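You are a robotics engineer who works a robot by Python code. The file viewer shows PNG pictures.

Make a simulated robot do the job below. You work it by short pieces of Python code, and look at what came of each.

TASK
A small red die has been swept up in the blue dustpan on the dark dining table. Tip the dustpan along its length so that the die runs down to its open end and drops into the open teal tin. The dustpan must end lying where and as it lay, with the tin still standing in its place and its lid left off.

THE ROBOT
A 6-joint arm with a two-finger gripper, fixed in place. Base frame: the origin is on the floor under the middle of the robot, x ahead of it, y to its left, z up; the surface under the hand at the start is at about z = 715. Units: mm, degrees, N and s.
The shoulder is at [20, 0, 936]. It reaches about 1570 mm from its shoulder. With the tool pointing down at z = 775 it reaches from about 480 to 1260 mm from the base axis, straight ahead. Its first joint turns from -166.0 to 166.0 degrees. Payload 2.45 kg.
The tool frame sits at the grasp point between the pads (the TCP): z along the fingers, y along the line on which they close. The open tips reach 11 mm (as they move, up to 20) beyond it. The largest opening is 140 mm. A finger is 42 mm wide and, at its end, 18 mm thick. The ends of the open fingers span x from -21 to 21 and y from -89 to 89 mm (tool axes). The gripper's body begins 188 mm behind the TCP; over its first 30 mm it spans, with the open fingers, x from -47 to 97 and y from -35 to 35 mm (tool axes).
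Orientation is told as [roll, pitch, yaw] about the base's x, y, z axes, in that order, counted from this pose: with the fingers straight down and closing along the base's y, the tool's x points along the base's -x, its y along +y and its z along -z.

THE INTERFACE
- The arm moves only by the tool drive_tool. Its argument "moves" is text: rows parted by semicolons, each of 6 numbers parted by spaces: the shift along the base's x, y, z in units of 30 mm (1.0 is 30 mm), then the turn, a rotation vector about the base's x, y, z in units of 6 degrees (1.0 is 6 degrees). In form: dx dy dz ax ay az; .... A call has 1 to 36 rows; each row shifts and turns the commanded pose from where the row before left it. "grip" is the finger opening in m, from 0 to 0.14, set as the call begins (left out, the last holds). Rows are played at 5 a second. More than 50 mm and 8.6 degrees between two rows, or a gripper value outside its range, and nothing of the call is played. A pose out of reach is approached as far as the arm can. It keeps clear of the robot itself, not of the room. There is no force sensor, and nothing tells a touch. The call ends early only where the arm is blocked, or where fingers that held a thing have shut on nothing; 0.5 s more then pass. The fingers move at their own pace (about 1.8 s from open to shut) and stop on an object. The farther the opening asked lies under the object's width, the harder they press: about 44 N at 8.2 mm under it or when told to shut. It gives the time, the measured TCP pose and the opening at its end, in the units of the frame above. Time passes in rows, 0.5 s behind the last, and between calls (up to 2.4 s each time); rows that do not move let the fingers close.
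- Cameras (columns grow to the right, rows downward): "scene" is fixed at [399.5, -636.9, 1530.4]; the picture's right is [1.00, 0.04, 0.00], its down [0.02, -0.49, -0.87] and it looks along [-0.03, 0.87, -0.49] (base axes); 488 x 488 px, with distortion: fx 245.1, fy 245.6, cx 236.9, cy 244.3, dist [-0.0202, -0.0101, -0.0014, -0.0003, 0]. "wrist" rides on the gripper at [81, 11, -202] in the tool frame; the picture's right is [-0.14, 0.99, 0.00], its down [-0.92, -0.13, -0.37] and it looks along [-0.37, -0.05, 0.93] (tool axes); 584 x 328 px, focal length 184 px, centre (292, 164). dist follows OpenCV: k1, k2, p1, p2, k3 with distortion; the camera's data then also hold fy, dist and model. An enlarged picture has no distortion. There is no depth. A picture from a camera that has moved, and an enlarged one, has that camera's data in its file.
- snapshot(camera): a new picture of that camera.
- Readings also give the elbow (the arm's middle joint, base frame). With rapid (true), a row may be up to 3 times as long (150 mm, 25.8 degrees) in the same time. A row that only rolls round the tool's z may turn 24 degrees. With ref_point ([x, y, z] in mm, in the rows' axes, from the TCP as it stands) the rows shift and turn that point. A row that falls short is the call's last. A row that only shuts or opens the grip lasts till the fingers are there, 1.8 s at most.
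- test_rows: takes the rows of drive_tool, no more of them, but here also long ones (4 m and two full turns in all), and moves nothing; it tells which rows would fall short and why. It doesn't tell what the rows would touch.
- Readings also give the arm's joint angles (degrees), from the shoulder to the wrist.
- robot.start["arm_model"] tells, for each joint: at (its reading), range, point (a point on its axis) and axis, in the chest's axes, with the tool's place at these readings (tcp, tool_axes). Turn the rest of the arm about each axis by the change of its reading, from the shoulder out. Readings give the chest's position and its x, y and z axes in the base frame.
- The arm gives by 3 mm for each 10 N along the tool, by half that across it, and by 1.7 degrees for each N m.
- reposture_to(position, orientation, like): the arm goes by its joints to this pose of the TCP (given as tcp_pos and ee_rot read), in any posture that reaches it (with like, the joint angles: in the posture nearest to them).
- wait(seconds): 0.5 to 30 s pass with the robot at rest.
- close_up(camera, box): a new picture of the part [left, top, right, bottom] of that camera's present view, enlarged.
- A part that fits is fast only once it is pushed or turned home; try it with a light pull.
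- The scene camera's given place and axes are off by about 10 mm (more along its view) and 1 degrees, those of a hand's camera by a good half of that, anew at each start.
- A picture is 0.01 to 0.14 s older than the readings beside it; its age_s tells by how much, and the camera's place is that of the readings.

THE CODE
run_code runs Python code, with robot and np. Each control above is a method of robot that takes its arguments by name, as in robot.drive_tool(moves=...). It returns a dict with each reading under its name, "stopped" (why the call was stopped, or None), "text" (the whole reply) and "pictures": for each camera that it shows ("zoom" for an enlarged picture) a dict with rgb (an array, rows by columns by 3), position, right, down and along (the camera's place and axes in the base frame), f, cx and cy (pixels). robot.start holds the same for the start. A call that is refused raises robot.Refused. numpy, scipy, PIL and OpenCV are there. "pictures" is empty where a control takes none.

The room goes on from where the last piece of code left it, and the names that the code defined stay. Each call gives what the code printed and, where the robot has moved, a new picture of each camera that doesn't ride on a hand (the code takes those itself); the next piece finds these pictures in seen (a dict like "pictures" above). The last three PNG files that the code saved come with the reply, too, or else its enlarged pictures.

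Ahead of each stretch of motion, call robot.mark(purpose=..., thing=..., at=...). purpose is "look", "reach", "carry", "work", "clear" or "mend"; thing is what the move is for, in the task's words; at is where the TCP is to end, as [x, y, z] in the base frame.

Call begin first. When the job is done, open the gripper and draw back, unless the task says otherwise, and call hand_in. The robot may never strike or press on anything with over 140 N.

Request:
begin()

```text
The code runs in /workdir/runs/start0.
t: 0.0
tcp_pos: [776.3, 440.3, 1083.1]
ee_rot: [0.1, 0.1, 0.1]
finger_gap: 139.8
joint angles: [-31.2, 23.1, 0.0, 87.5, -0.6, 68.5, 31.4]
elbow: [293.8, 166.9, 1560.0]
chest position: [18.5, -1.3, 941.1]
chest axes: [[0.9998, 0.0002, -0.0205], [-0.0001, 1.0, 0.0008], [0.0205, -0.0008, 0.9998]]
at 0 s; pictures: scene
```

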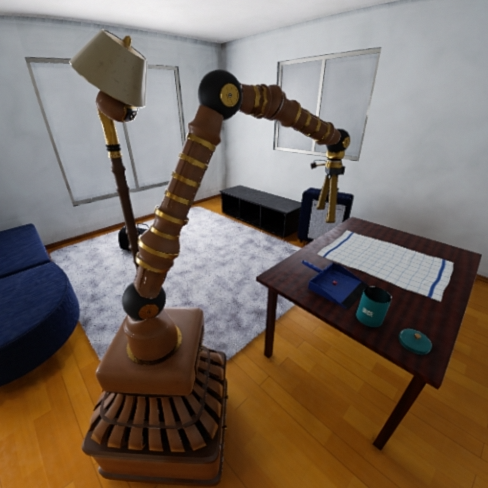

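```python
from PIL import Image
import json
print({k:(v if k!='pictures' else list(v.keys())) for k,v in robot.start.items()})
z=robot.close_up(camera="scene", box=[290,240,410,360])
print(z['text'])
zz=z['pictures']['zoom']; print({k:v for k,v in zz.items() if k!='rgb'}, zz['rgb'].shape)
Image.fromarray(zz['rgb']).save('z1.png')
w=robot.snapshot(camera="wrist")
ww=w['pictures']['wrist']; print({k:v for k,v in ww.items() if k!='rgb'})
Image.fromarray(ww['rgb']).resize((1168,656),Image.LANCZOS).save('w0.png')
s0=robot.start['pictures']['scene']; print({k:v for k,v in s0.items() if k!='rgb'})
```

```text
{'stopped': None, 'text': 't: 0.0\ntcp_pos: [776.3, 440.3, 1083.1]\nee_rot: [0.1, 0.1, 0.1]\nfinger_gap: 139.8\njoint angles: [-31.2, 23.1, 0.0, 87.5, -0.6, 68.5, 31.4]\nelbow: [293.8, 166.9, 1560.0]\nchest position: [18.5, -1.3, 941.1]\nchest axes: [[0.9998, 0.0002, -0.0205], [-0.0001, 1.0, 0.0008], [0.0205, -0.0008, 0.9998]]', 't': 0.0, 'tcp_pos': [776.3, 440.3, 1083.1], 'ee_rot': [0.1, 0.1, 0.1], 'finger_gap': 139.8, 'joint angles': [-31.2, 23.1, 0.0, 87.5, -0.6, 68.5, 31.4], 'elbow': [293.8, 166.9, 1560.0], 'chest position': [18.5, -1.3, 941.1], 'chest axes': [[0.9998, 0.0002, -0.0205], [-0.0001, 1.0, 0.0008], [0.0205, -0.0008, 0.9998]], 'pictures': ['scene', 'wrist'], 'arm_model': {'at': [-31.24, 23.05, 0.0, 87.48, -0.55, 68.48, 31.41], 'range': [[-164.0, 164.0], [-84.0, 118.0], [0.0, 0.0], [2.0, 147.0], [-164.0, 164.0], [-115.0, 115.0], [-172.0, 172.0]], 'point': [[5.4, 0.6, -222.0], [0.9, 0.8, -4.8], [67.3, 43.6, 189.8], [260.3, 166.3, 625.8], [415.9, 260.6, 612.2], [718.0, 442.1, 487.0], [720.8, 442.1, 417.0]], 'axis': [[0.0205, -0.0008, -0.9998], [-0.5185, 0.855, -0.0113], [0.0, 0.0, 0.0], [-0.5185, 0.855, -0.0113], [0.8077, 0.4854, -0.3347], [-0.5212, 0.8532, -0.0204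], [0.0398, 0.0004, -0.9992]], 'slides': [False, False, False, False, False, False, False], 'tcp': [730.7, 442.2, 167.2], 'tool_axes': [[-0.9992, -0.0004, -0.0398], [-0.0004, 1.0, 0.0004], [0.0398, 0.0004, -0.9992]]}}
3.93 times; it has an f, cx and cy of its own
{'position': array([ 399.5, -636.9, 1530.4]), 'right': array([0.9994, 0.0355, 0.    ]), 'down': array([ 0.0175, -0.4931, -0.8698]), 'along': array([-0.0309,  0.8692, -0.4934]), 'f': 964.3, 'cx': -209.3, 'cy': 19.4, 'age_s': 0.102} (488, 488, 3)
{'position': array([ 696.4,  450.7, 1285.1]), 'right': array([0.1367, 0.9906, 0.0027]), 'down': array([ 0.9211, -0.1281,  0.3675]), 'along': array([ 0.3644, -0.0478, -0.93  ]), 'f': 183.7, 'cx': 292.0, 'cy': 164.0, 'age_s': 0.028}
{'position': array([ 399.5, -636.9, 1530.4]), 'right': array([0.9994, 0.0355, 0.    ]), 'down': array([ 0.0175, -0.4931, -0.8698]), 'along': array([-0.0309,  0.8692, -0.4934]), 'f': 245.1, 'cx': 236.9, 'cy': 244.3, 'fy': 245.6, 'dist': array([-0.0202, -0.0101, -0.0014, -0.0003,  0.    ]), 'model': 'radial', 'age_s': 0.102}
at 0 s; pictures: z1.png, w0.png
```

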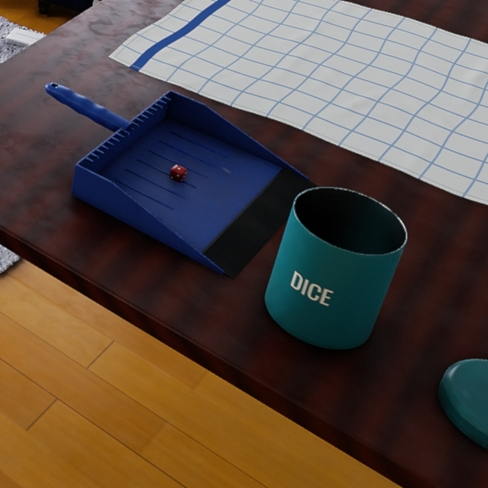

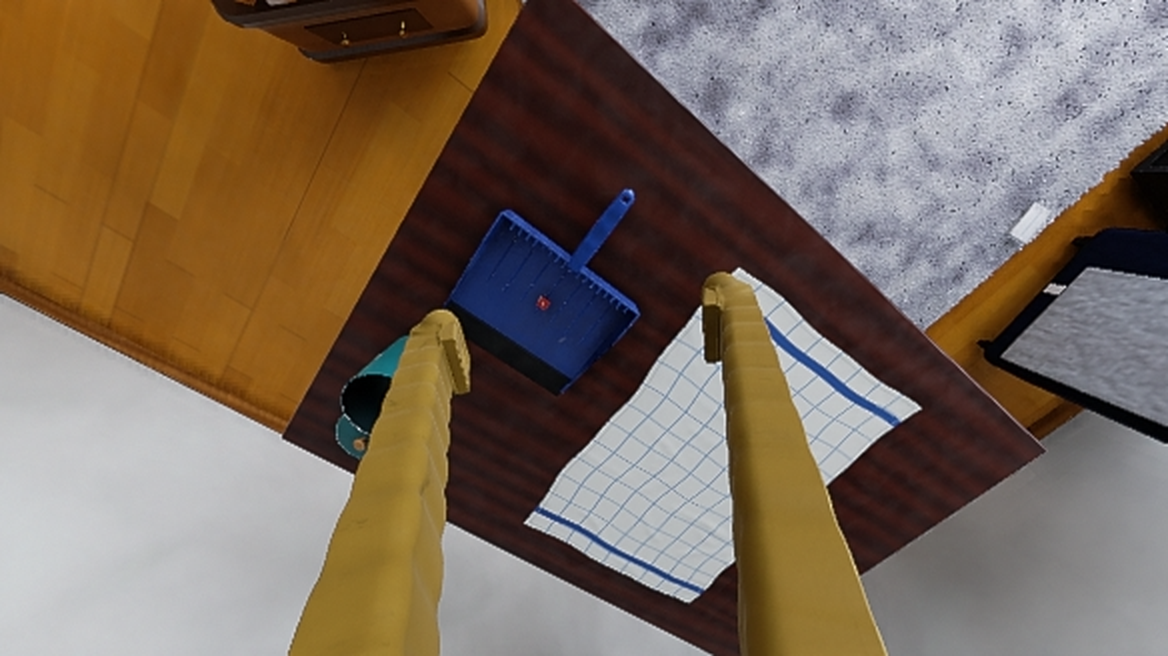

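```python
def cu(cam, box, name, scale=2):
    z=robot.close_up(camera=cam, box=box)
    p=z['pictures']['zoom']
    im=Image.fromarray(p['rgb'])
    im=im.resize((im.width*scale,im.height*scale),Image.LANCZOS)
    im.save(name+'.png')
    print(name, z['text'], p['rgb'].shape, {k:v for k,v in p.items() if k in('f','cx','cy')})
    return p
sA=cu('scene',[296,245,378,327],'sA')
sB=cu('scene',[345,275,440,370],'sB')
wA=cu('wrist',[190,85,350,205],'wA')
```

```text
sA 5.83 times; it has an f, cx and cy of its own (488, 488, 3) {'f': 1428.1, 'cx': -345.2, 'cy': -2.0}
sB 4.81 times; it has an f, cx and cy of its own (488, 488, 3) {'f': 1179.1, 'cx': -522.8, 'cy': -143.3}
wA 2.73 times; it has an f, cx and cy of its own (328, 584, 3) {'f': 502.2, 'cx': 352.1, 'cy': 215.9}
at 0 s; pictures: sA.png, sB.png, wA.png
```

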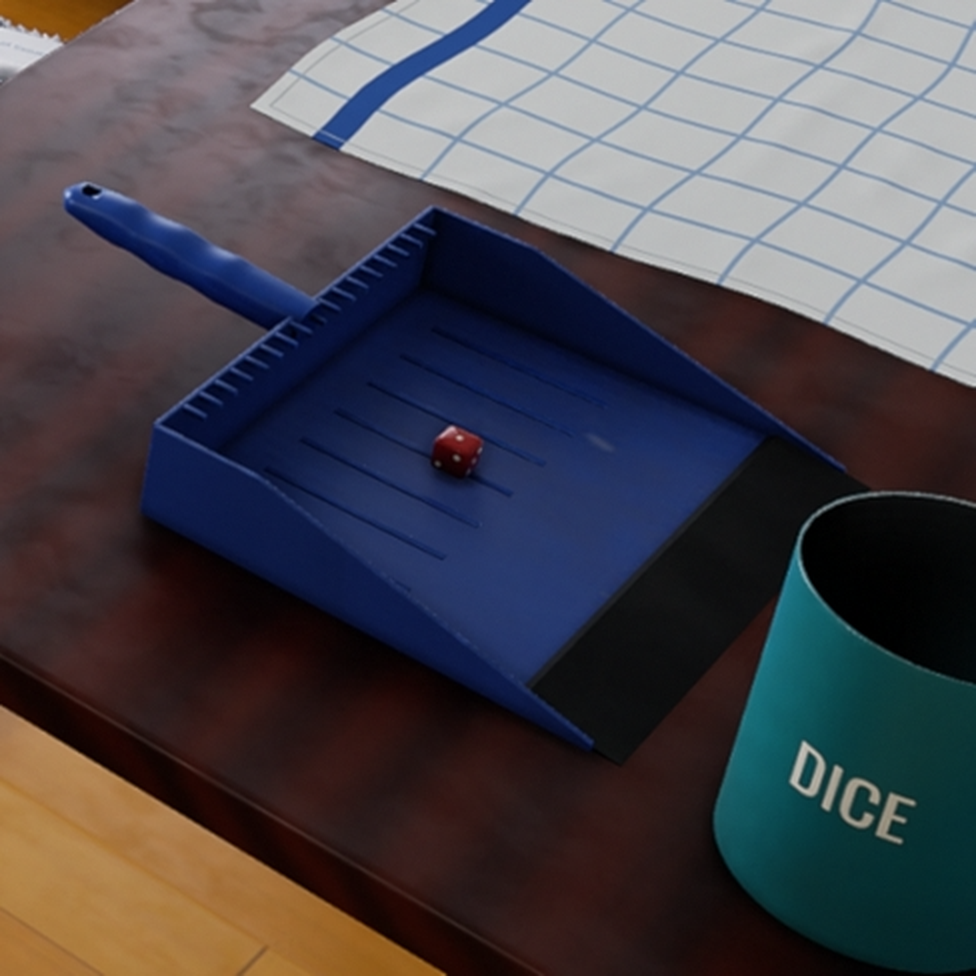

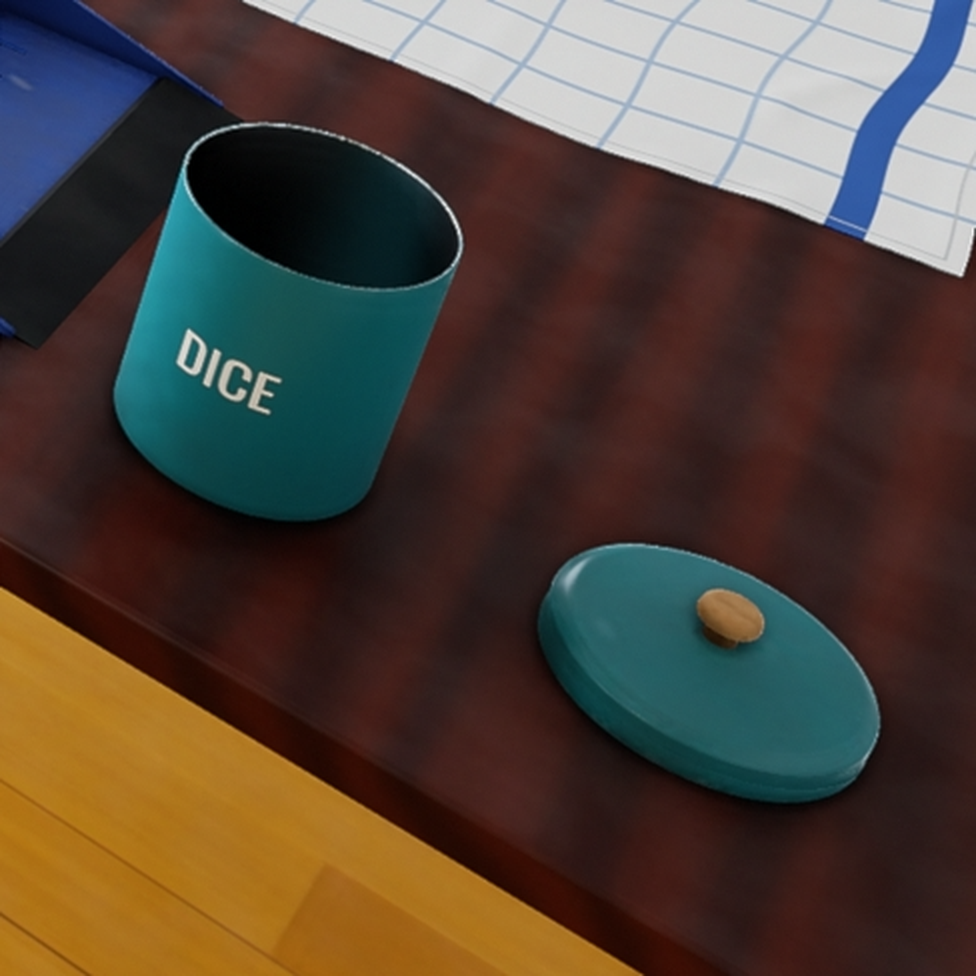

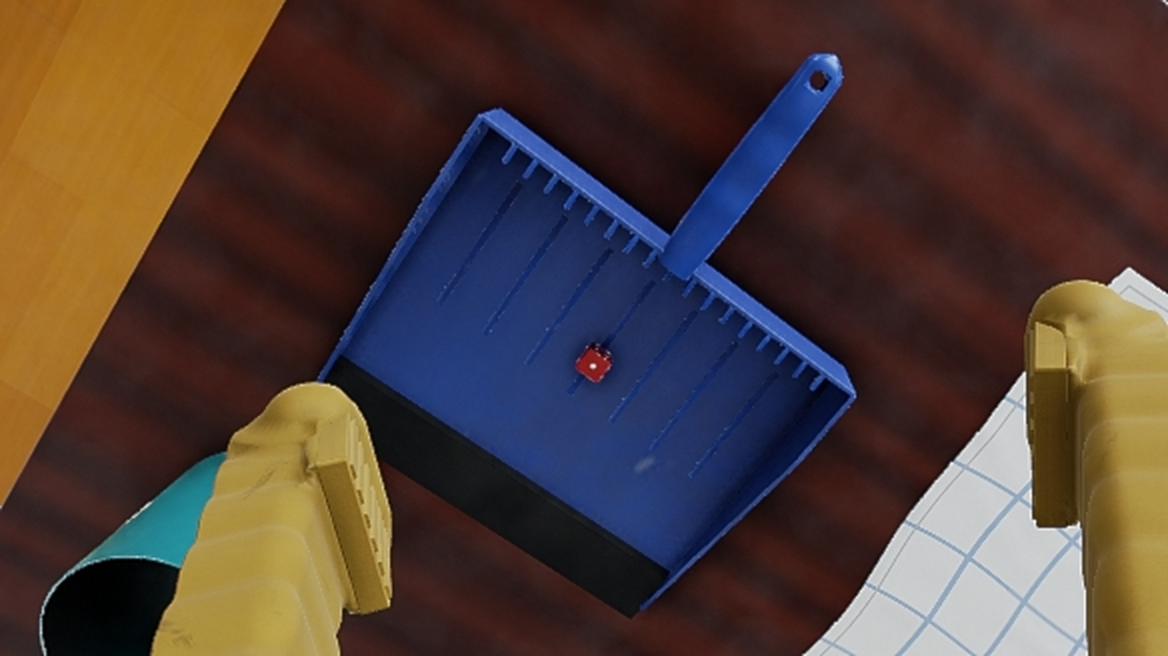

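```python
def ray(p,u,v,scale=2):
    u=(u+0.5)/scale-0.5; v=(v+0.5)/scale-0.5
    d=p['along']+p['right']*(u-p['cx'])/p['f']+p['down']*(v-p['cy'])/p['f']
    return np.array(p['position'],float), d/np.linalg.norm(d)
def tri(rays):
    A=np.zeros((3,3));b=np.zeros(3)
    for o,d in rays:
        M=np.eye(3)-np.outer(d,d);A+=M;b+=M@o
    x=np.linalg.solve(A,b)
    return x,[round(float(np.linalg.norm(np.cross(x-o,d))),1) for o,d in rays]
def onz(r,z):
    o,d=r; return o+d*(z-o[2])/d[2]
def proj(p,X,scale=2):
    d=np.array(X,float)-p['position']
    z=d@p['along']
    return np.array([(p['cx']+p['f']*(d@p['right'])/z+0.5)*scale-0.5,(p['cy']+p['f']*(d@p['down'])/z+0.5)*scale-0.5]).T
np.set_printoptions(precision=1,suppress=True)
pts={'hole':((91,189),(819,79)),'die':((459,437),(593,366)),'backR_top':((157,424),(483,116)),'backL_top':((434,208),(855,396)),
'backR_bot':((142,513),(499,109)),'wallL_end':((845,469),(642,609)),'towel':((251,105),(1129,268)),'lipinL':((770,436),(668,572)),
'rib_mid_end':((512,493),(571,394)),'rib_R1':((480,525),(528,363)),'rib_R2':((446,558),(486,333)),'rib_L1':((545,464),(611,422))}
for k,(a,b) in pts.items():
    ra,rb=ray(sA,*a),ray(wA,*b)
    print(k,*tri([ra,rb]), onz(ra,715),onz(rb,715))
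```

```text
hole [725.  501.8 787.5] [2.3, 2.3] [759.2 612.3 715. ] [726.5 509.9 715. ]
die [861.  366.2 750.3] [2.9, 2.9] [885.2 412.2 715. ] [868.6 361.4 715. ]
backR_top [721.  339.6 775.1] [3.2, 3.2] [750.  416.9 715. ] [720.5 327.5 715. ]
backL_top [888.5 507.1 776.2] [2.3, 2.3] [931.1 600.7 715. ] [909.  514.2 715. ]
backR_bot [720.9 338.5 727.8] [3.4, 3.4] [729.5 353.5 715. ] [718.1 336.9 715. ]
wallL_end [1029.1  366.2  736.4] [3.7, 3.7] [1050.8  395.3  715. ] [1037.5  363.6  715. ]
towel [850.1 669.  732.9] [2.2, 2.2] [862.6 698.5 715. ] [852.9 676.5 715. ]
lipinL [1004.5  386.6  737.8] [4.0, 4.0] [1026.9  418.   715. ] [1012.6  384.7  715. ]
rib_mid_end [880.9 348.1 734.6] [3.0, 3.0] [896.2 373.1 715. ] [884.2 345.2 715. ]
rib_R1 [859.8 326.8 734.1] [3.8, 3.8] [875.1 350.7 715. ] [861.5 323.5 715. ]
rib_R2 [839.4 306.4 733. ] [3.8, 3.8] [853.6 328.2 715. ] [840.  302.8 715. ]
rib_L1 [901.4 368.1 734.8] [3.3, 3.3] [917.7 394.1 715. ] [905.3 365.9 715. ]
at 0 s; pictures: none, as the robot has not moved
```

```python
import cv2, time
def mosaic(cam, box, S, tile):
    """undistorted pinhole mosaic of the camera's view, at S times"""
    base=robot.snapshot(camera=cam)['pictures'][cam]
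    l,t,r,b=box
    F=base['f']*S; CX=(base['cx']-l)*S; CY=(base['cy']-t)*S
    W=int((r-l)*S);H=int((b-t)*S)
    acc=np.zeros((H,W,3));wt=np.zeros((H,W))
    tw,th=tile
    nx=max(1,int(np.ceil((r-l-tw)/(tw*0.9)))+1); ny=max(1,int(np.ceil((b-t-th)/(th*0.9)))+1)
    for x in np.linspace(l,r-tw,nx):
        for y in np.linspace(t,b-th,ny):
            p=robot.close_up(camera=cam,box=[int(x),int(y),int(x)+tw,int(y)+th])['pictures']['zoom']
            k=F/p['f']
            M=np.array([[k,0,CX-k*p['cx']],[0,k,CY-k*p['cy']]])
            acc+=cv2.warpAffine(p['rgb'].astype(np.float32),M,(W,H),flags=cv2.INTER_LINEAR)
            wt+=cv2.warpAffine(np.ones(p['rgb'].shape[:2],np.float32),M,(W,H),flags=cv2.INTER_LINEAR)
    out={k:np.array(p[k],float) for k in('position','right','down','along')}
    out.update(f=F,cx=CX,cy=CY,rgb=np.clip(acc/np.maximum(wt,1e-3)[...,None],0,255).astype(np.uint8))
    return out
t0=time.time()
W0=mosaic('wrist',[100,0,560,328],3,(194,109)); print(time.time()-t0)
Image.fromarray(W0['rgb']).save('W0.png')
S0=mosaic('scene',[244,150,488,400],5,(98,98)); print(time.time()-t0)
Image.fromarray(S0['rgb']).save('S0.png')
print(W0['position'],W0['along'])
```

```text
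4.855152368545532
11.835082769393921
[ 696.4  450.7 1285.1] [ 0.4 -0.  -0.9]
at 0 s; pictures: W0.png, S0.png
```

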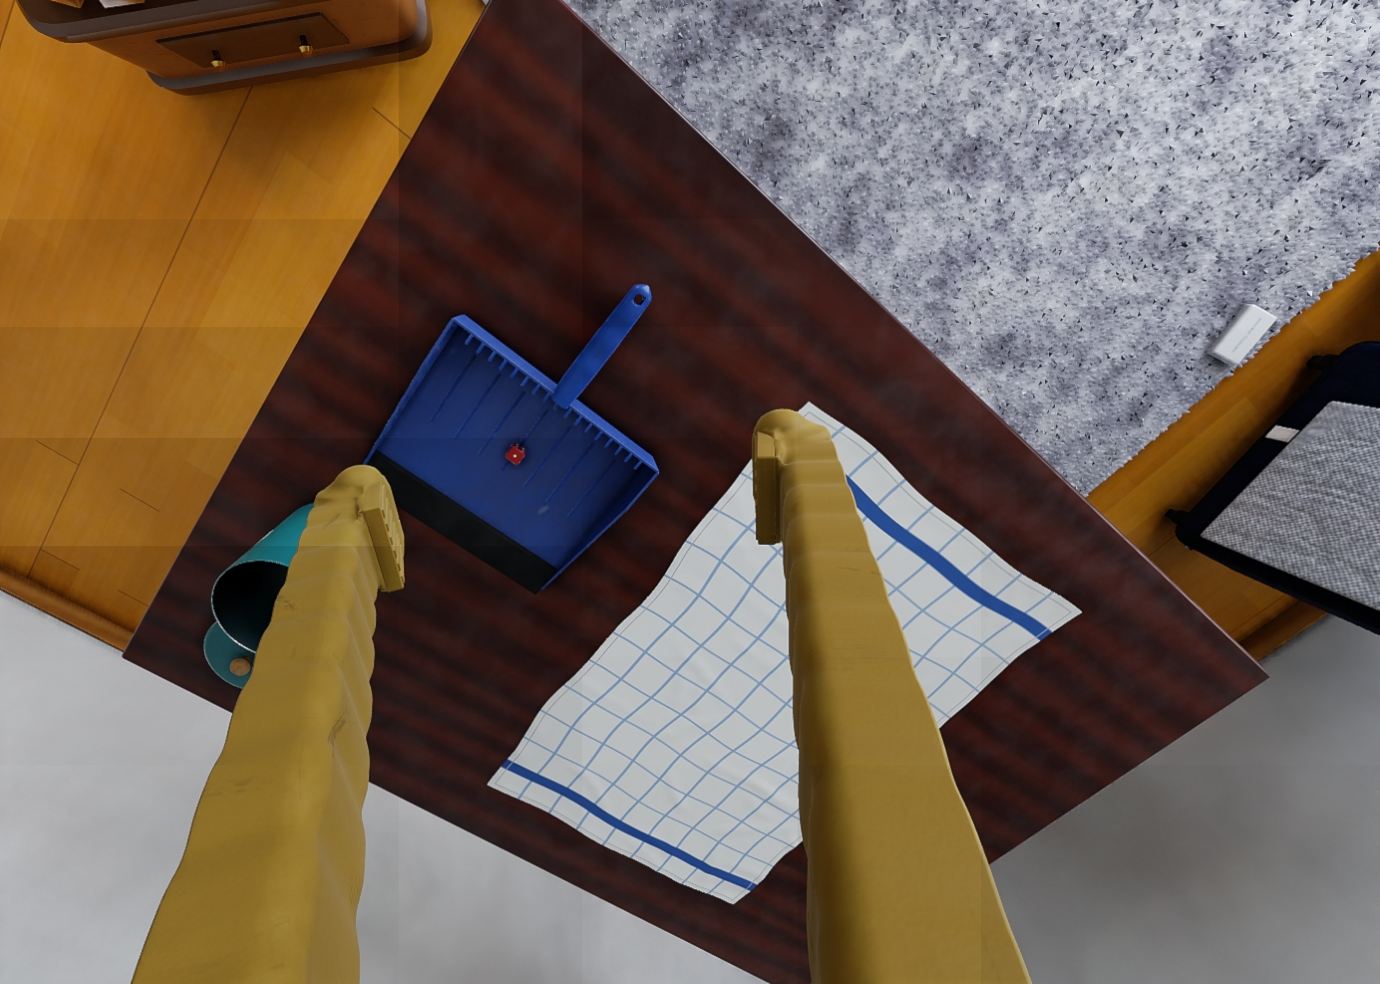

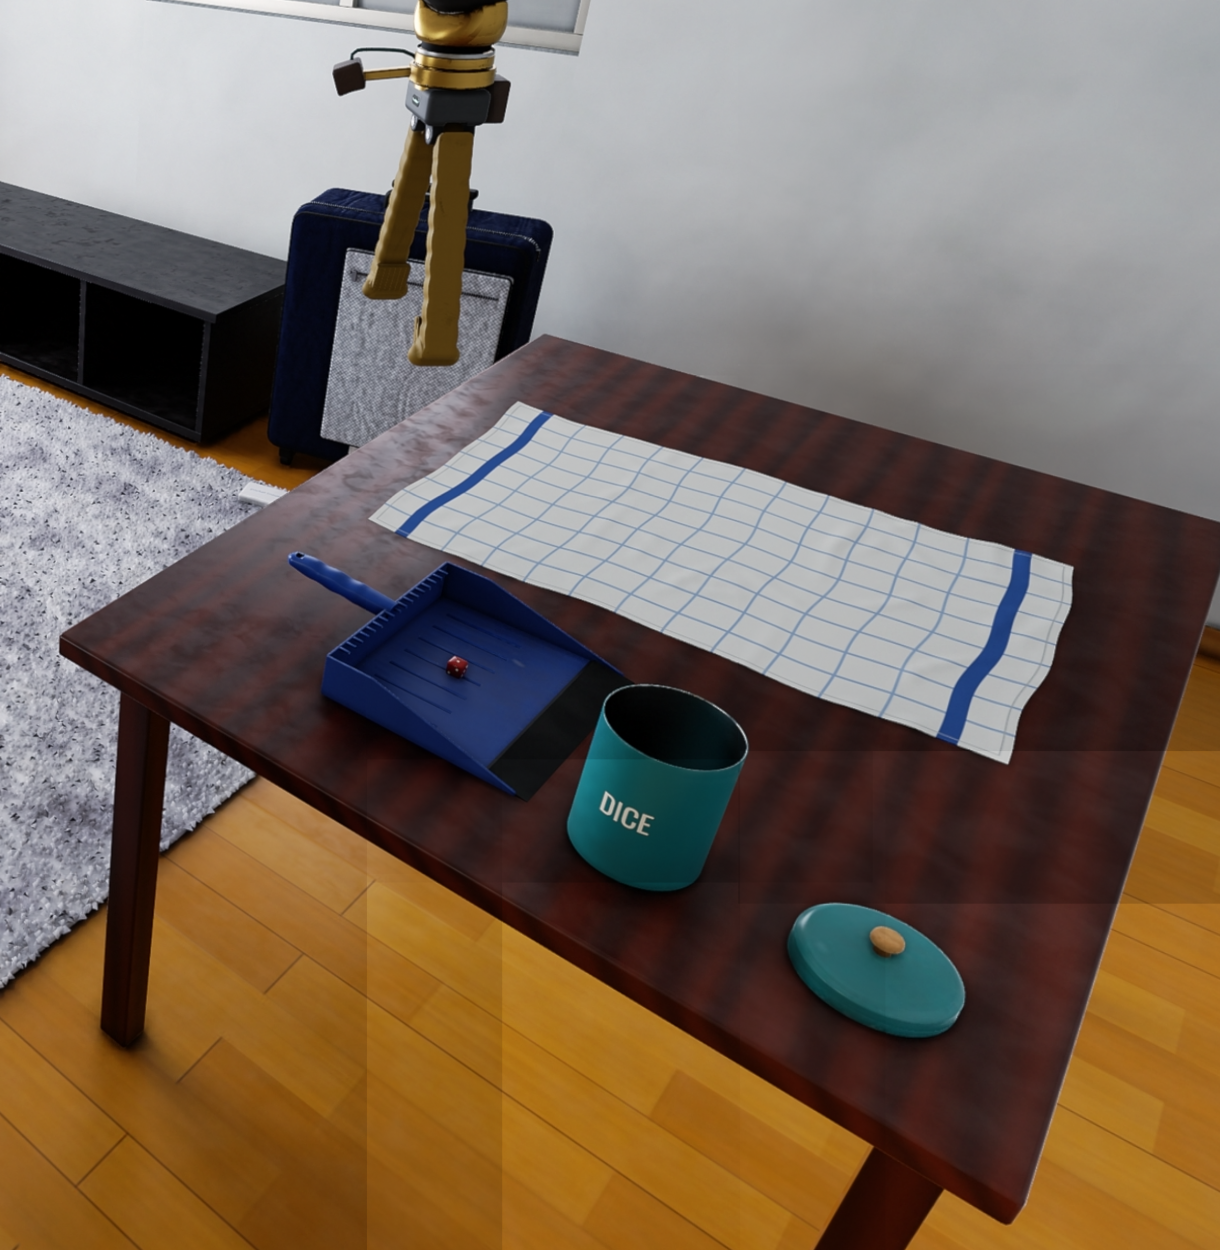

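```python
from scipy.spatial.transform import Rotation as Rot
from scipy.optimize import least_squares
np.set_printoptions(precision=2,suppress=True)
R0=np.diag([-1.,1.,-1.])
def Rtool(rpy): return Rot.from_euler('xyz',rpy,degrees=True).as_matrix()@R0
W0['tcp']=np.array(robot.start['tcp_pos']);W0['R']=Rtool(robot.start['ee_rot'])
pp={'tw1':((369,519),(807,402)),'tw2':((517,401),(1082,611)),'tw3':((1074,566),(733,904)),'tw4':((1009,764),(487,784)),
'tab2':((545,334),(1269,677)),'tab4':((1018,1208),(122,656)),'knob':((888,938),(239,667)),'hole':((300.5,555.5),(639,299)),'die':((457,661),(515,456))}
for k,(a,b) in pp.items():
    ra,rb=ray(S0,*a,1),ray(W0,*b,1)
    print(k,*tri([ra,rb]), onz(ra,715),onz(rb,715))
for s in(-1,1):
    print('tip',proj(S0,W0['tcp']+W0['R']@np.array([0,s*79,11]),1))
# tin rim from scene zoom
rim=[(183,170),(200,141),(240,125),(290,125),(350,141),(410,174),(450,212),(462,245),(450,272),(410,288),(370,289),(310,277),(250,251),(205,216)]
bot=[(115,405),(135,448),(180,485),(240,513),(300,521),(345,510),(368,488)]
for zt in (715,722,730):
    def res(x):
        r=[np.linalg.norm(onz(ray(sB,*q),x[3])[:2]-x[:2])-x[2] for q in rim]
        r+=[np.linalg.norm(onz(ray(sB,*q),zt+1)[:2]-x[:2])-x[2] for q in bot]
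        return r
    s=least_squares(res,[1000,190,65,850]);print(zt,s.x,np.abs(s.fun).max())
```

```text
tw1 [850.42 667.27 732.63] [2.4, 2.4] [863.03 696.24 715.  ] [852.79 674.58 715.  ]
tw2 [1141.41  986.81  741.1 ] [2.5, 2.5] [1169.47 1043.27  715.  ] [1159.39 1011.33  715.  ]
tw3 [1616.98  567.4   741.98] [7.4, 7.4] [1672.86  619.09  715.  ] [1647.56  571.46  715.  ]
tw4 [1324.46  243.39  736.65] [6.0, 6.0] [1359.22  272.44  715.  ] [1339.84  237.1   715.  ]
tab2 [1273.87 1236.3   740.71] [3.1, 3.1] [1307.04 1302.34  715.  ] [1296.5  1270.37  715.  ]
tab4 [1056.36 -161.91  728.78] [3.7, 3.7] [1072.56 -152.72  715.  ] [1060.75 -174.22  715.  ]
knob [1062.57   11.5   773.02] [4.9, 4.9] [1120.34   63.53  715.  ] [1097.45  -34.95  715.  ]
hole [726.04 502.09 785.48] [2.6, 2.6] [759.72 609.21 715.  ] [727.35 510.11 715.  ]
die [861.17 366.45 749.53] [2.5, 2.5] [884.46 411.37 715.  ] [869.11 361.64 715.  ]
tip [431.2  373.12]
tip [384.05 305.64]
715 [956.49 158.12  52.94 849.89] 1.392558187187582
722 [951.7  151.28  52.49 855.74] 1.380588755392047
730 [946.23 143.47  51.97 862.42] 1.366909388417028
at 0 s; pictures: none, as the robot has not moved
```

```python
cmd={'p':np.array(robot.start['tcp_pos'],float),'R':Rtool(robot.start['ee_rot'])}
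last=robot.start
def rows_for(poses):
    p,R=cmd['p'],cmd['R'];rows=[]
    for q,Q in poses:
        d=(np.array(q)-p)/30; a=Rot.from_matrix(Q@R.T).as_rotvec(degrees=True)/6
        rows.append(' '.join('%.4f'%v for v in np.r_[d,a])); p,R=np.array(q,float),Q
    return '; '.join(rows)
def go(poses,grip=None):
    global last
    kw={} if grip is None else {'grip':grip}
    r=robot.drive_tool(moves=rows_for(poses),**kw)
    cmd['p'],cmd['R']=np.array(poses[-1][0],float),poses[-1][1]
    last=r; print(r['text']); print('cmd',cmd['p'],Rot.from_matrix(cmd['R']@R0.T).as_euler('xyz',degrees=True),'stopped',r['stopped'])
    return r
def ease(n): 
    t=np.arange(1,n+1)/n; return t*t*(3-2*t)
def slerp(A,B,s): return Rot.from_rotvec(Rot.from_matrix(B@A.T).as_rotvec()*s).as_matrix()@A
def line(q,Q,n,p=None,R=None):
    p=cmd['p'] if p is None else p; R=cmd['R'] if R is None else R
    return [(p+(np.array(q)-p)*s,slerp(R,Q,s)) for s in ease(n)]
def wmos(box=[60,0,524,328],S=3,tile=(194,109)):
    W=mosaic('wrist',box,S,tile); W['tcp']=np.array(last['tcp_pos']);W['R']=Rtool(last['ee_rot']); return W
P=line([778,450,865],Rtool([0,0,-45.3]),10)
print(robot.test_rows(moves=rows_for(P))['text'])
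robot.mark(purpose="reach",thing="blue dustpan's handle",at=[780,448,760])
r=go(P,grip=0.07)
W1=wmos(); Image.fromarray(W1['rgb']).save('W1.png')
S1=mosaic('scene',[270,190,410,340],6,(81,81)); Image.fromarray(S1['rgb']).save('S1.png')
```

```text
every row is in reach
t: 3.1
tcp_pos: [776.6, 452.4, 864.0]
ee_rot: [-0.1, 0.2, -45.2]
finger_gap: 69.8
joint angles: [-31.7, 31.5, 0.0, 98.1, -0.7, 49.6, 77.4]
elbow: [367.6, 213.1, 1509.5]
joints allow a turn about the tool's z of: [90.0, -240.0]
chest position: [18.5, -1.2, 941.1]
chest axes: [[0.9998, 0.0002, -0.0205], [-0.0001, 1.0, 0.0008], [0.0205, -0.0008, 0.9998]]
cmd [778. 450. 865.] [  0.    0.  -45.3] stopped None
at 3 s; pictures: scene, W1.png, S1.png
```

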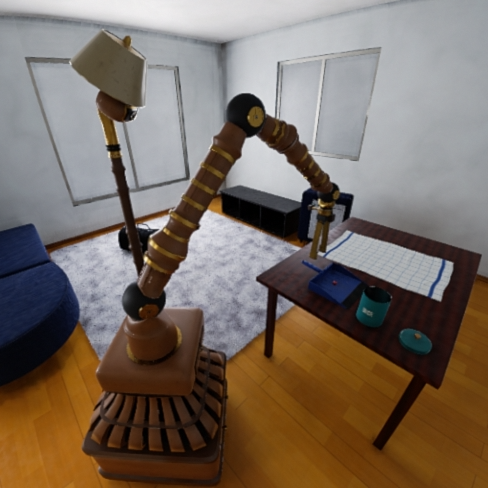

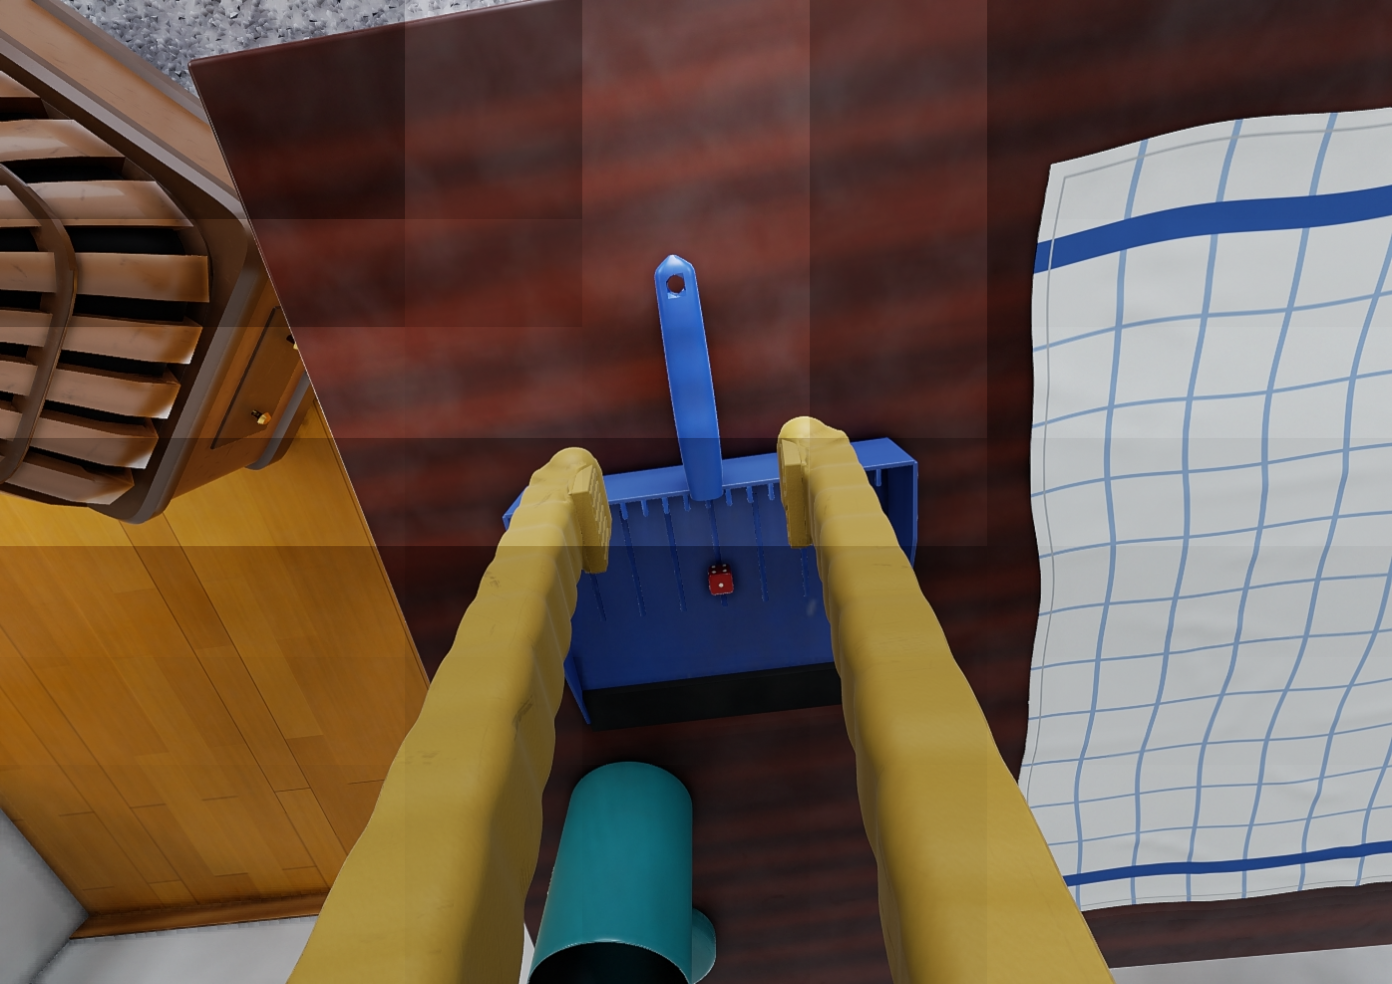

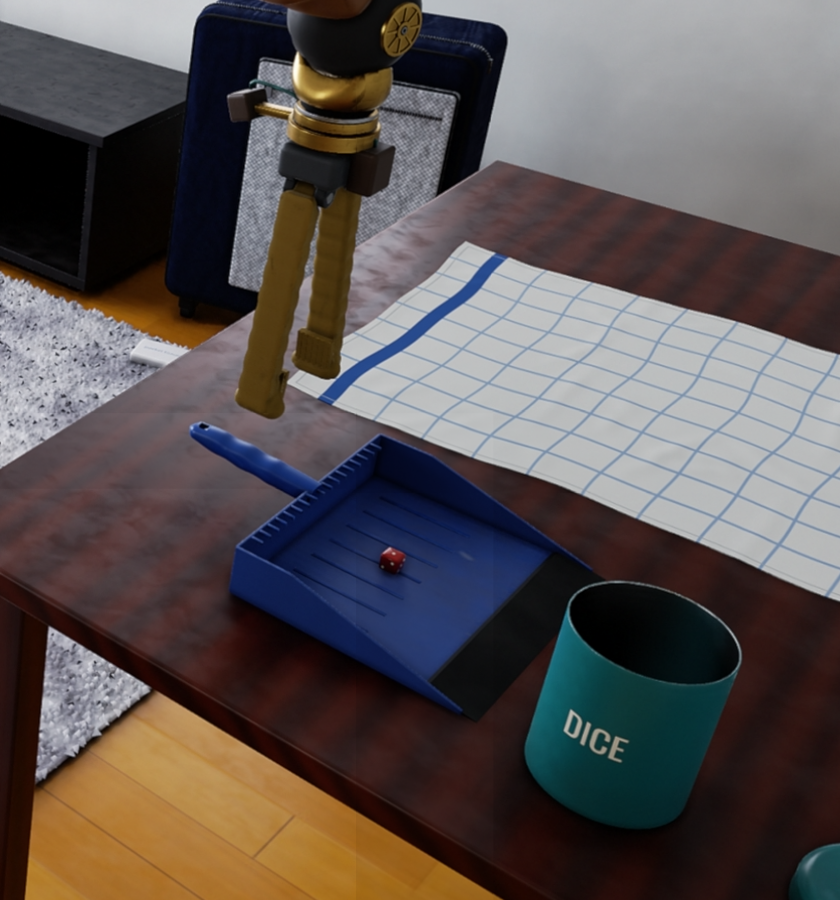

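```python
W1b=wmos([220,80,374,250],6,(97,55)); Image.fromarray(W1b['rgb']).save('W1b.png')
W1c=wmos([220,215,350,328],6,(97,55)); Image.fromarray(W1c['rgb']).save('W1c.png')
sH=cu('scene',[298,235,340,277],'sH')
```

```text
sH 11.48 times; it has an f, cx and cy of its own (488, 488, 3) {'f': 2814.2, 'cx': -702.3, 'cy': 108.1}
at 3 s; pictures: W1b.png, W1c.png, sH.png
```

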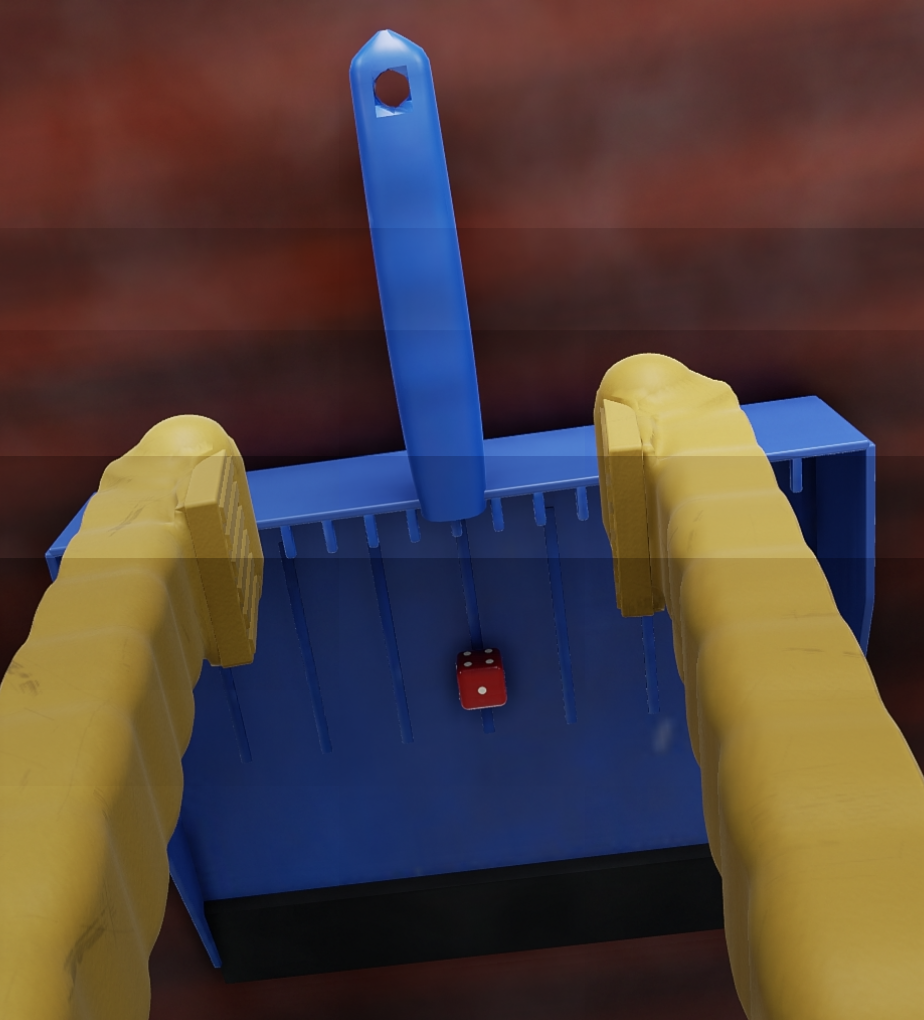

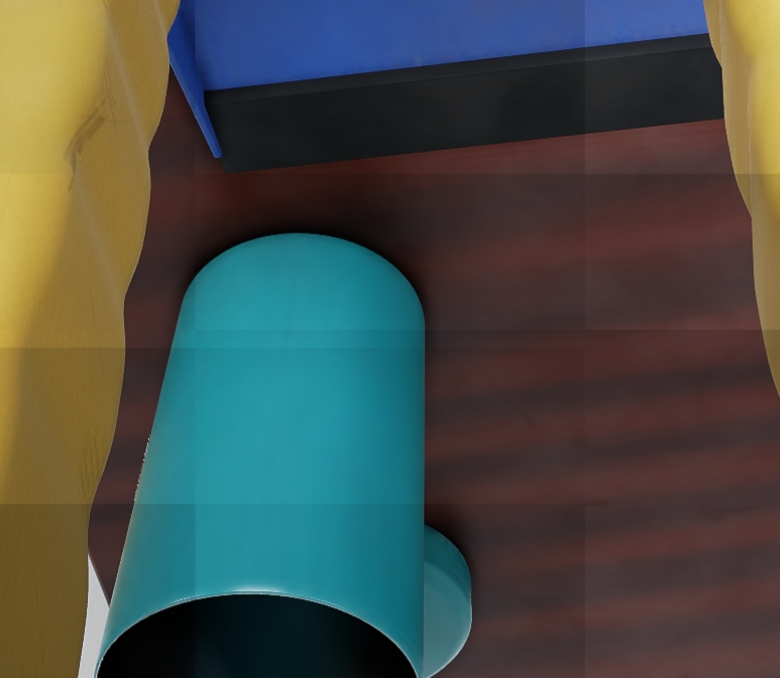

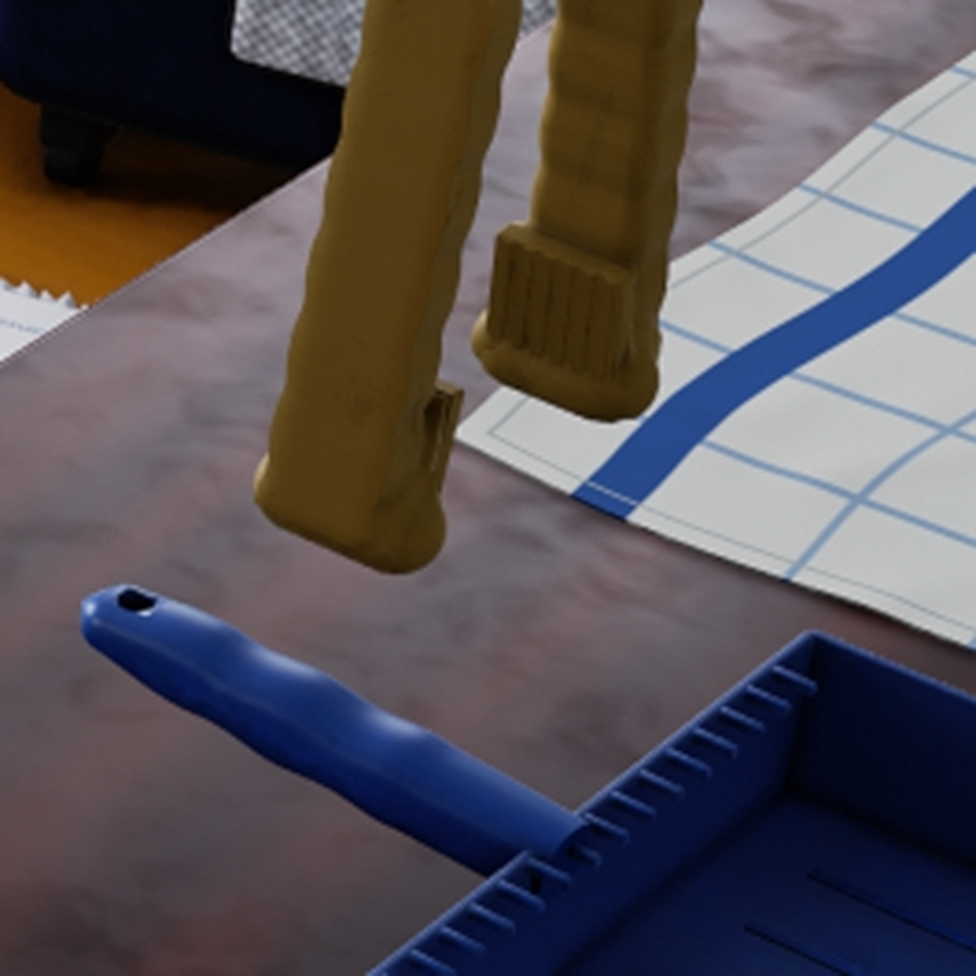

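```python
wA['tcp'],wA['R']=W0['tcp'],W0['R']
V={'sA':(sA,2,'s'),'sB':(sB,2,'s'),'sH':(sH,2,'s'),'S0':(S0,1,'s'),'wA':(wA,2,0),'W0':(W0,1,0),'W1':(W1,1,1),'W1b':(W1b,1,1),'W1c':(W1c,1,1)}
obs={
'hole':[('sH',137,599),('wA',819,80),('W1b',393,91)],
'die':[('sA',459,437),('wA',593,366),('W1b',482,690.5)],
'bRt':[('sA',156,424),('wA',481,115),('W1b',46,555)],
'bLt':[('sH',808,631),('wA',856,396),('W1b',874,443)],
'bRb':[('sA',142,513),('wA',499,109)],
'bLb':[('wA',845,368),('W1b',818,396)],
'wLe':[('sA',845,469),('wA',642,609)],
'wRe':[('sA',592,748),('W1b',218,967)],
'lipR':[('sA',623,765),('W1b',226,983)],
'liL':[('sA',770,436),('wA',668,572)],
'r0':[('sA',512,493),('wA',571,394),('W1b',489,733)],
'r1':[('sA',480,525),('wA',528,363),('W1b',408,743)],
'r2':[('sA',446,558),('wA',486,333),('W1b',327,752)],
'r-1':[('sA',545,464),('wA',611,422),('W1b',571,724)],
'tw1':[('sA',251,105),('wA',1129,268),('W1',1051,164)],
'tw2':[('S0',517,401),('W0',1082,611)],'tw3':[('S0',1074,566),('W0',733,904)],'tw4':[('sB',963,277),('W0',487,784)],
'st1':[('sH',572,496),('W1',1036,243)],'st2':[('sH',627,520),('W1',1033,273)],
'st3':[('sB',824,224),('W0',507,759)],
'tab1':[('S0',60,637),('W1',190,63)],
'tab2':[('S0',545,334),('W0',1269,677)],'tab4':[('S0',1020,1208),('W0',122,656)],'knob':[('sB',731,612),('W0',239,667)],
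}
plane={'tw1':1,'tw2':1,'tw3':1,'tw4':1,'st1':1,'st2':1,'st3':1,'tab1':-1,'tab2':-1,'tab4':-1,'lipR':0.5,'bRb':0,'bLb':0}
def corr(p,kind,ds,dw,dn=None):
    q=dict(p)
    if kind=='s':
        Rr=Rot.from_rotvec(ds[3:],degrees=True).as_matrix(); q['position']=p['position']+ds[:3]
    else:
        Rr=Rot.from_rotvec(p['R']@dw[3:],degrees=True).as_matrix(); q['position']=p['position']+p['R']@dw[:3]
        if dn is not None:
            Rn=Rot.from_rotvec(dn[3:],degrees=True).as_matrix(); Rr=Rn@Rr
            q['position']=p['tcp']+Rn@(q['position']-p['tcp'])+dn[:3]
    for k in('right','down','along'): q[k]=Rr@p[k]
    return q
names=list(obs)
X0=np.array([tri([ray(V[v][0],a,b,V[v][1]) for v,a,b in obs[n]])[0] for n in names])
pads=[('W1b',1,-1,218,503),('W1b',-1,-1,253,661),('W1b',1,1,611,451),('W1b',-1,1,622,616),
      ('wA',1,-1,346,458),('wA',-1,-1,391,607),('wA',1,1,1032,368),('wA',-1,1,1038,526)]
rimO=[('sB',)+q for q in rim]+[('W1c',96,672),('W1c',130,626),('W1c',190,599),('W1c',250,592),('W1c',320,602),('W1c',380,630),('W1c',417,672),('wA',42,622),('wA',62,576),('wA',120,558),('wA',175,566),('W0',228,634),('W0',250,651)]
botO=[('sB',)+q for q in bot]+[('W1c',190,283),('W1c',230,247),('W1c',298,233),('W1c',370,250),('W1c',415,292)]
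def unpack(x): return x[:6],x[6:12],x[12:24].reshape(2,6),x[24],x[25:30],x[30:34],x[34:].reshape(-1,3)
def res(x,show=False):
    ds,dw,dn,zt,pd,tin,X=unpack(x)
    C={k:corr(p,kind,ds,dw,None if kind=='s' else dn[kind]) for k,(p,s,kind) in V.items()}
    r=[]
    for n,P in zip(names,X):
        for v,a,b in obs[n]:
            e=(proj(C[v],P,V[v][1])-[a,b]); r+=list(e/1.5)
            if show and np.abs(e).max()>2.5: print('  big',n,v,e)
        if n in plane: r.append((P[2]-zt-plane[n])/1.5)
    for v,sx,sy,a,b in pads:
        p=V[v][0]; i=1 if v=='W1b' else 3
        P=p['tcp']+p['R']@np.array([sx*pd[0],sy*pd[i],pd[i+1]])
        e=proj(corr(p,0,ds,dw),P,V[v][1])-[a,b]; r+=list(e/3)
        if show: print('pad',v,e)
    r+=[(pd[1]-35)/1.5,(pd[3]-70)/2]
    for v,a,b in rimO: r.append((np.linalg.norm(onz(ray(C[v],a,b,V[v][1]),tin[3])[:2]-tin[:2])-tin[2])/1.5)
    for v,a,b in botO: r.append((np.linalg.norm(onz(ray(C[v],a,b,V[v][1]),zt+1)[:2]-tin[:2])-tin[2])/1.5)
    r+=list(ds[:3]/10)+list(ds[3:]/0.8)+list(dw[:3]/5)+list(dw[3:]/0.5)+list((dn[:,:3]/0.8).ravel())+list((dn[:,3:]/0.12).ravel())+[(zt-715)/5]
    return np.array(r)
x0=np.r_[np.zeros(24),715,18,35,-20,70,-20,957,158,53,850,X0.ravel()]
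sol=least_squares(res,x0,loss='soft_l1');res(sol.x,True)
ds,dw,dn,zt,pd,tin,X=unpack(sol.x)
print('ds',ds,'dw',dw,'dn',dn,'zt',zt,'pd',pd,'tin',tin)
PT=dict(zip(names,X))
for n in names: print(n,PT[n])
sd=np.sqrt(np.diag(np.linalg.inv(sol.jac.T@sol.jac)));print(sd[:37])
```

```text
pad W1b [ 2.91 -2.43]
pad W1b [4.24 1.72]
pad W1b [ 3.39 -1.87]
pad W1b [6.06 0.98]
pad wA [-5.28  2.47]
pad wA [-7.37 -2.06]
pad wA [-2.19  1.69]
pad wA [-4.94 -1.86]
ds [-3.45 -8.26  4.5   0.06  1.   -0.35] dw [ 1.45  2.43  3.23 -0.13  0.05 -0.02] dn [[ 0.75  0.3  -0.1   0.01  0.01  0.02]
 [-0.7  -0.25  0.03  0.01 -0.02 -0.01]] zt 716.7484769586134 pd [ 16.12  34.03 -21.79  65.57 -21.6 ] tin [940.87 140.79  52.24 851.48]
hole [722.94 507.42 776.5 ]
die [859.51 370.13 737.36]
bRt [716.86 342.07 765.73]
bLt [888.06 513.52 763.71]
bRb [716.96 341.98 716.85]
bLb [887.62 513.63 716.73]
wLe [1030.29  369.48  721.13]
wRe [859.93 198.29 719.66]
lipR [868.83 190.96 717.55]
liL [1005.54  390.21  722.86]
r0 [878.95 350.95 721.81]
r1 [857.99 329.64 721.45]
r2 [836.88 308.61 720.97]
r-1 [900.27 371.51 721.48]
tw1 [849.4  678.28 718.69]
tw2 [1153.02 1010.58  717.88]
tw3 [1633.54  575.18  718.03]
tw4 [1330.25  244.27  717.68]
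st1 [874.25 647.65 717.52]
st2 [885.56 635.95 717.39]
st3 [1287.98  280.92  718.18]
tab1 [455.14 440.64 714.06]
tab2 [1291.88 1270.88  715.58]
tab4 [1055.7  -166.42  713.68]
knob [1063.43    9.64  757.73]
[5.55 6.64 5.85 0.12 0.15 0.25 2.   0.91 4.12 0.2  0.17 0.24 1.06 0.82
 0.77 0.11 0.11 0.1  1.03 0.81 0.75 0.11 0.11 0.1  4.21 0.47 0.89 5.67
 1.62 5.62 2.35 2.63 0.41 4.02 1.73 1.51 4.17]
at 3 s; pictures: none, as the robot has not moved
```

```python
C={k:corr(p,kind,ds,dw,None if kind=='s' else dn[kind]) for k,(p,s,kind) in V.items()}
hd=np.radians(-44.95); f=np.array([np.cos(hd),np.sin(hd),0]); l=np.array([-f[1],f[0],0]); up=np.array([0,0,1.])
O=np.array([802.4,427.8,zt]); B=np.c_[f,l,up]
def onplane(r,p0,n): o,d=r; return o+d*((p0-o)@n)/(d@n)
for a,b in [((235,628),(190,713)),((330,675),(285,770)),((420,730),(375,818)),((530,790),(482,873))]:
    A=(onplane(ray(C['sH'],*a),O,l)-O)@B;Bq=(onplane(ray(C['sH'],*b),O,l)-O)@B
    print(A,Bq,(A+Bq)/2)
for a,b in [((388,350),(474,340)),((402,440),(484,432)),((370,220),(456,210))]:
    print((onz(ray(C['W1b'],*a,1),762)-O)@B,(onz(ray(C['W1b'],*b,1),762)-O)@B)
for n in ['die','lipR','liL','r0','hole','wRe','wLe']: print(n,(PT[n]-O)@B)
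print('tin',(np.r_[tin[:2],tin[3]]-O)@B, 'tcp',(np.array(last['tcp_pos'])+dn[1,:3]-O)@B)
sL=cu('scene',[328,282,358,312],'sL')
im=np.clip((sL['rgb']/255.)**0.6*300,0,255).astype(np.uint8); Image.fromarray(im).resize((976,976),Image.LANCZOS).save('sL.png')
wL=cu('wrist',[244,205,324,250],'wL')
im=np.clip((wL['rgb']/255.)**0.6*300,0,255).astype(np.uint8); Image.fromarray(im).resize((1168,656),Image.LANCZOS).save('wL.png')
```

```text
[-85.87  -0.    64.01] [-94.25   0.    35.36] [-90.06  -0.    49.69]
[-60.    -0.    62.93] [-67.5   -0.    31.89] [-63.75  -0.    47.41]
[-35.61   0.    59.17] [-42.96   0.    30.29] [-39.28   0.    44.73]
[-6.79  0.   56.56] [-14.57  -0.    28.97] [-10.68  -0.    42.77]
[-45.63 -11.81  45.25] [-45.04  12.26  45.25]
[-19.07 -11.93  45.25] [-18.12  11.68  45.25]
[-81.19 -11.06  45.25] [-80.52  11.99  45.25]
die [81.16 -0.47 20.61]
lipR [ 214.34 -120.68    0.8 ]
liL [170.33 116.91   6.11]
r0 [108.47  -0.31   5.06]
hole [-112.49    0.21   59.76]
wRe [ 202.86 -121.78    2.91]
wLe [202.48 119.73   4.38]
tin [ 300.77 -105.3   134.73] tcp [-35.96  -1.49 147.29]
sL 13.36 times; it has an f, cx and cy of its own (488, 488, 3) {'f': 3273.4, 'cx': -1183.5, 'cy': -465.0}
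wL 7.29 times; it has an f, cx and cy of its own (328, 584, 3) {'f': 1339.3, 'cx': 350.3, 'cy': -298.8}
at 3 s; pictures: sL.png, wL.png
```

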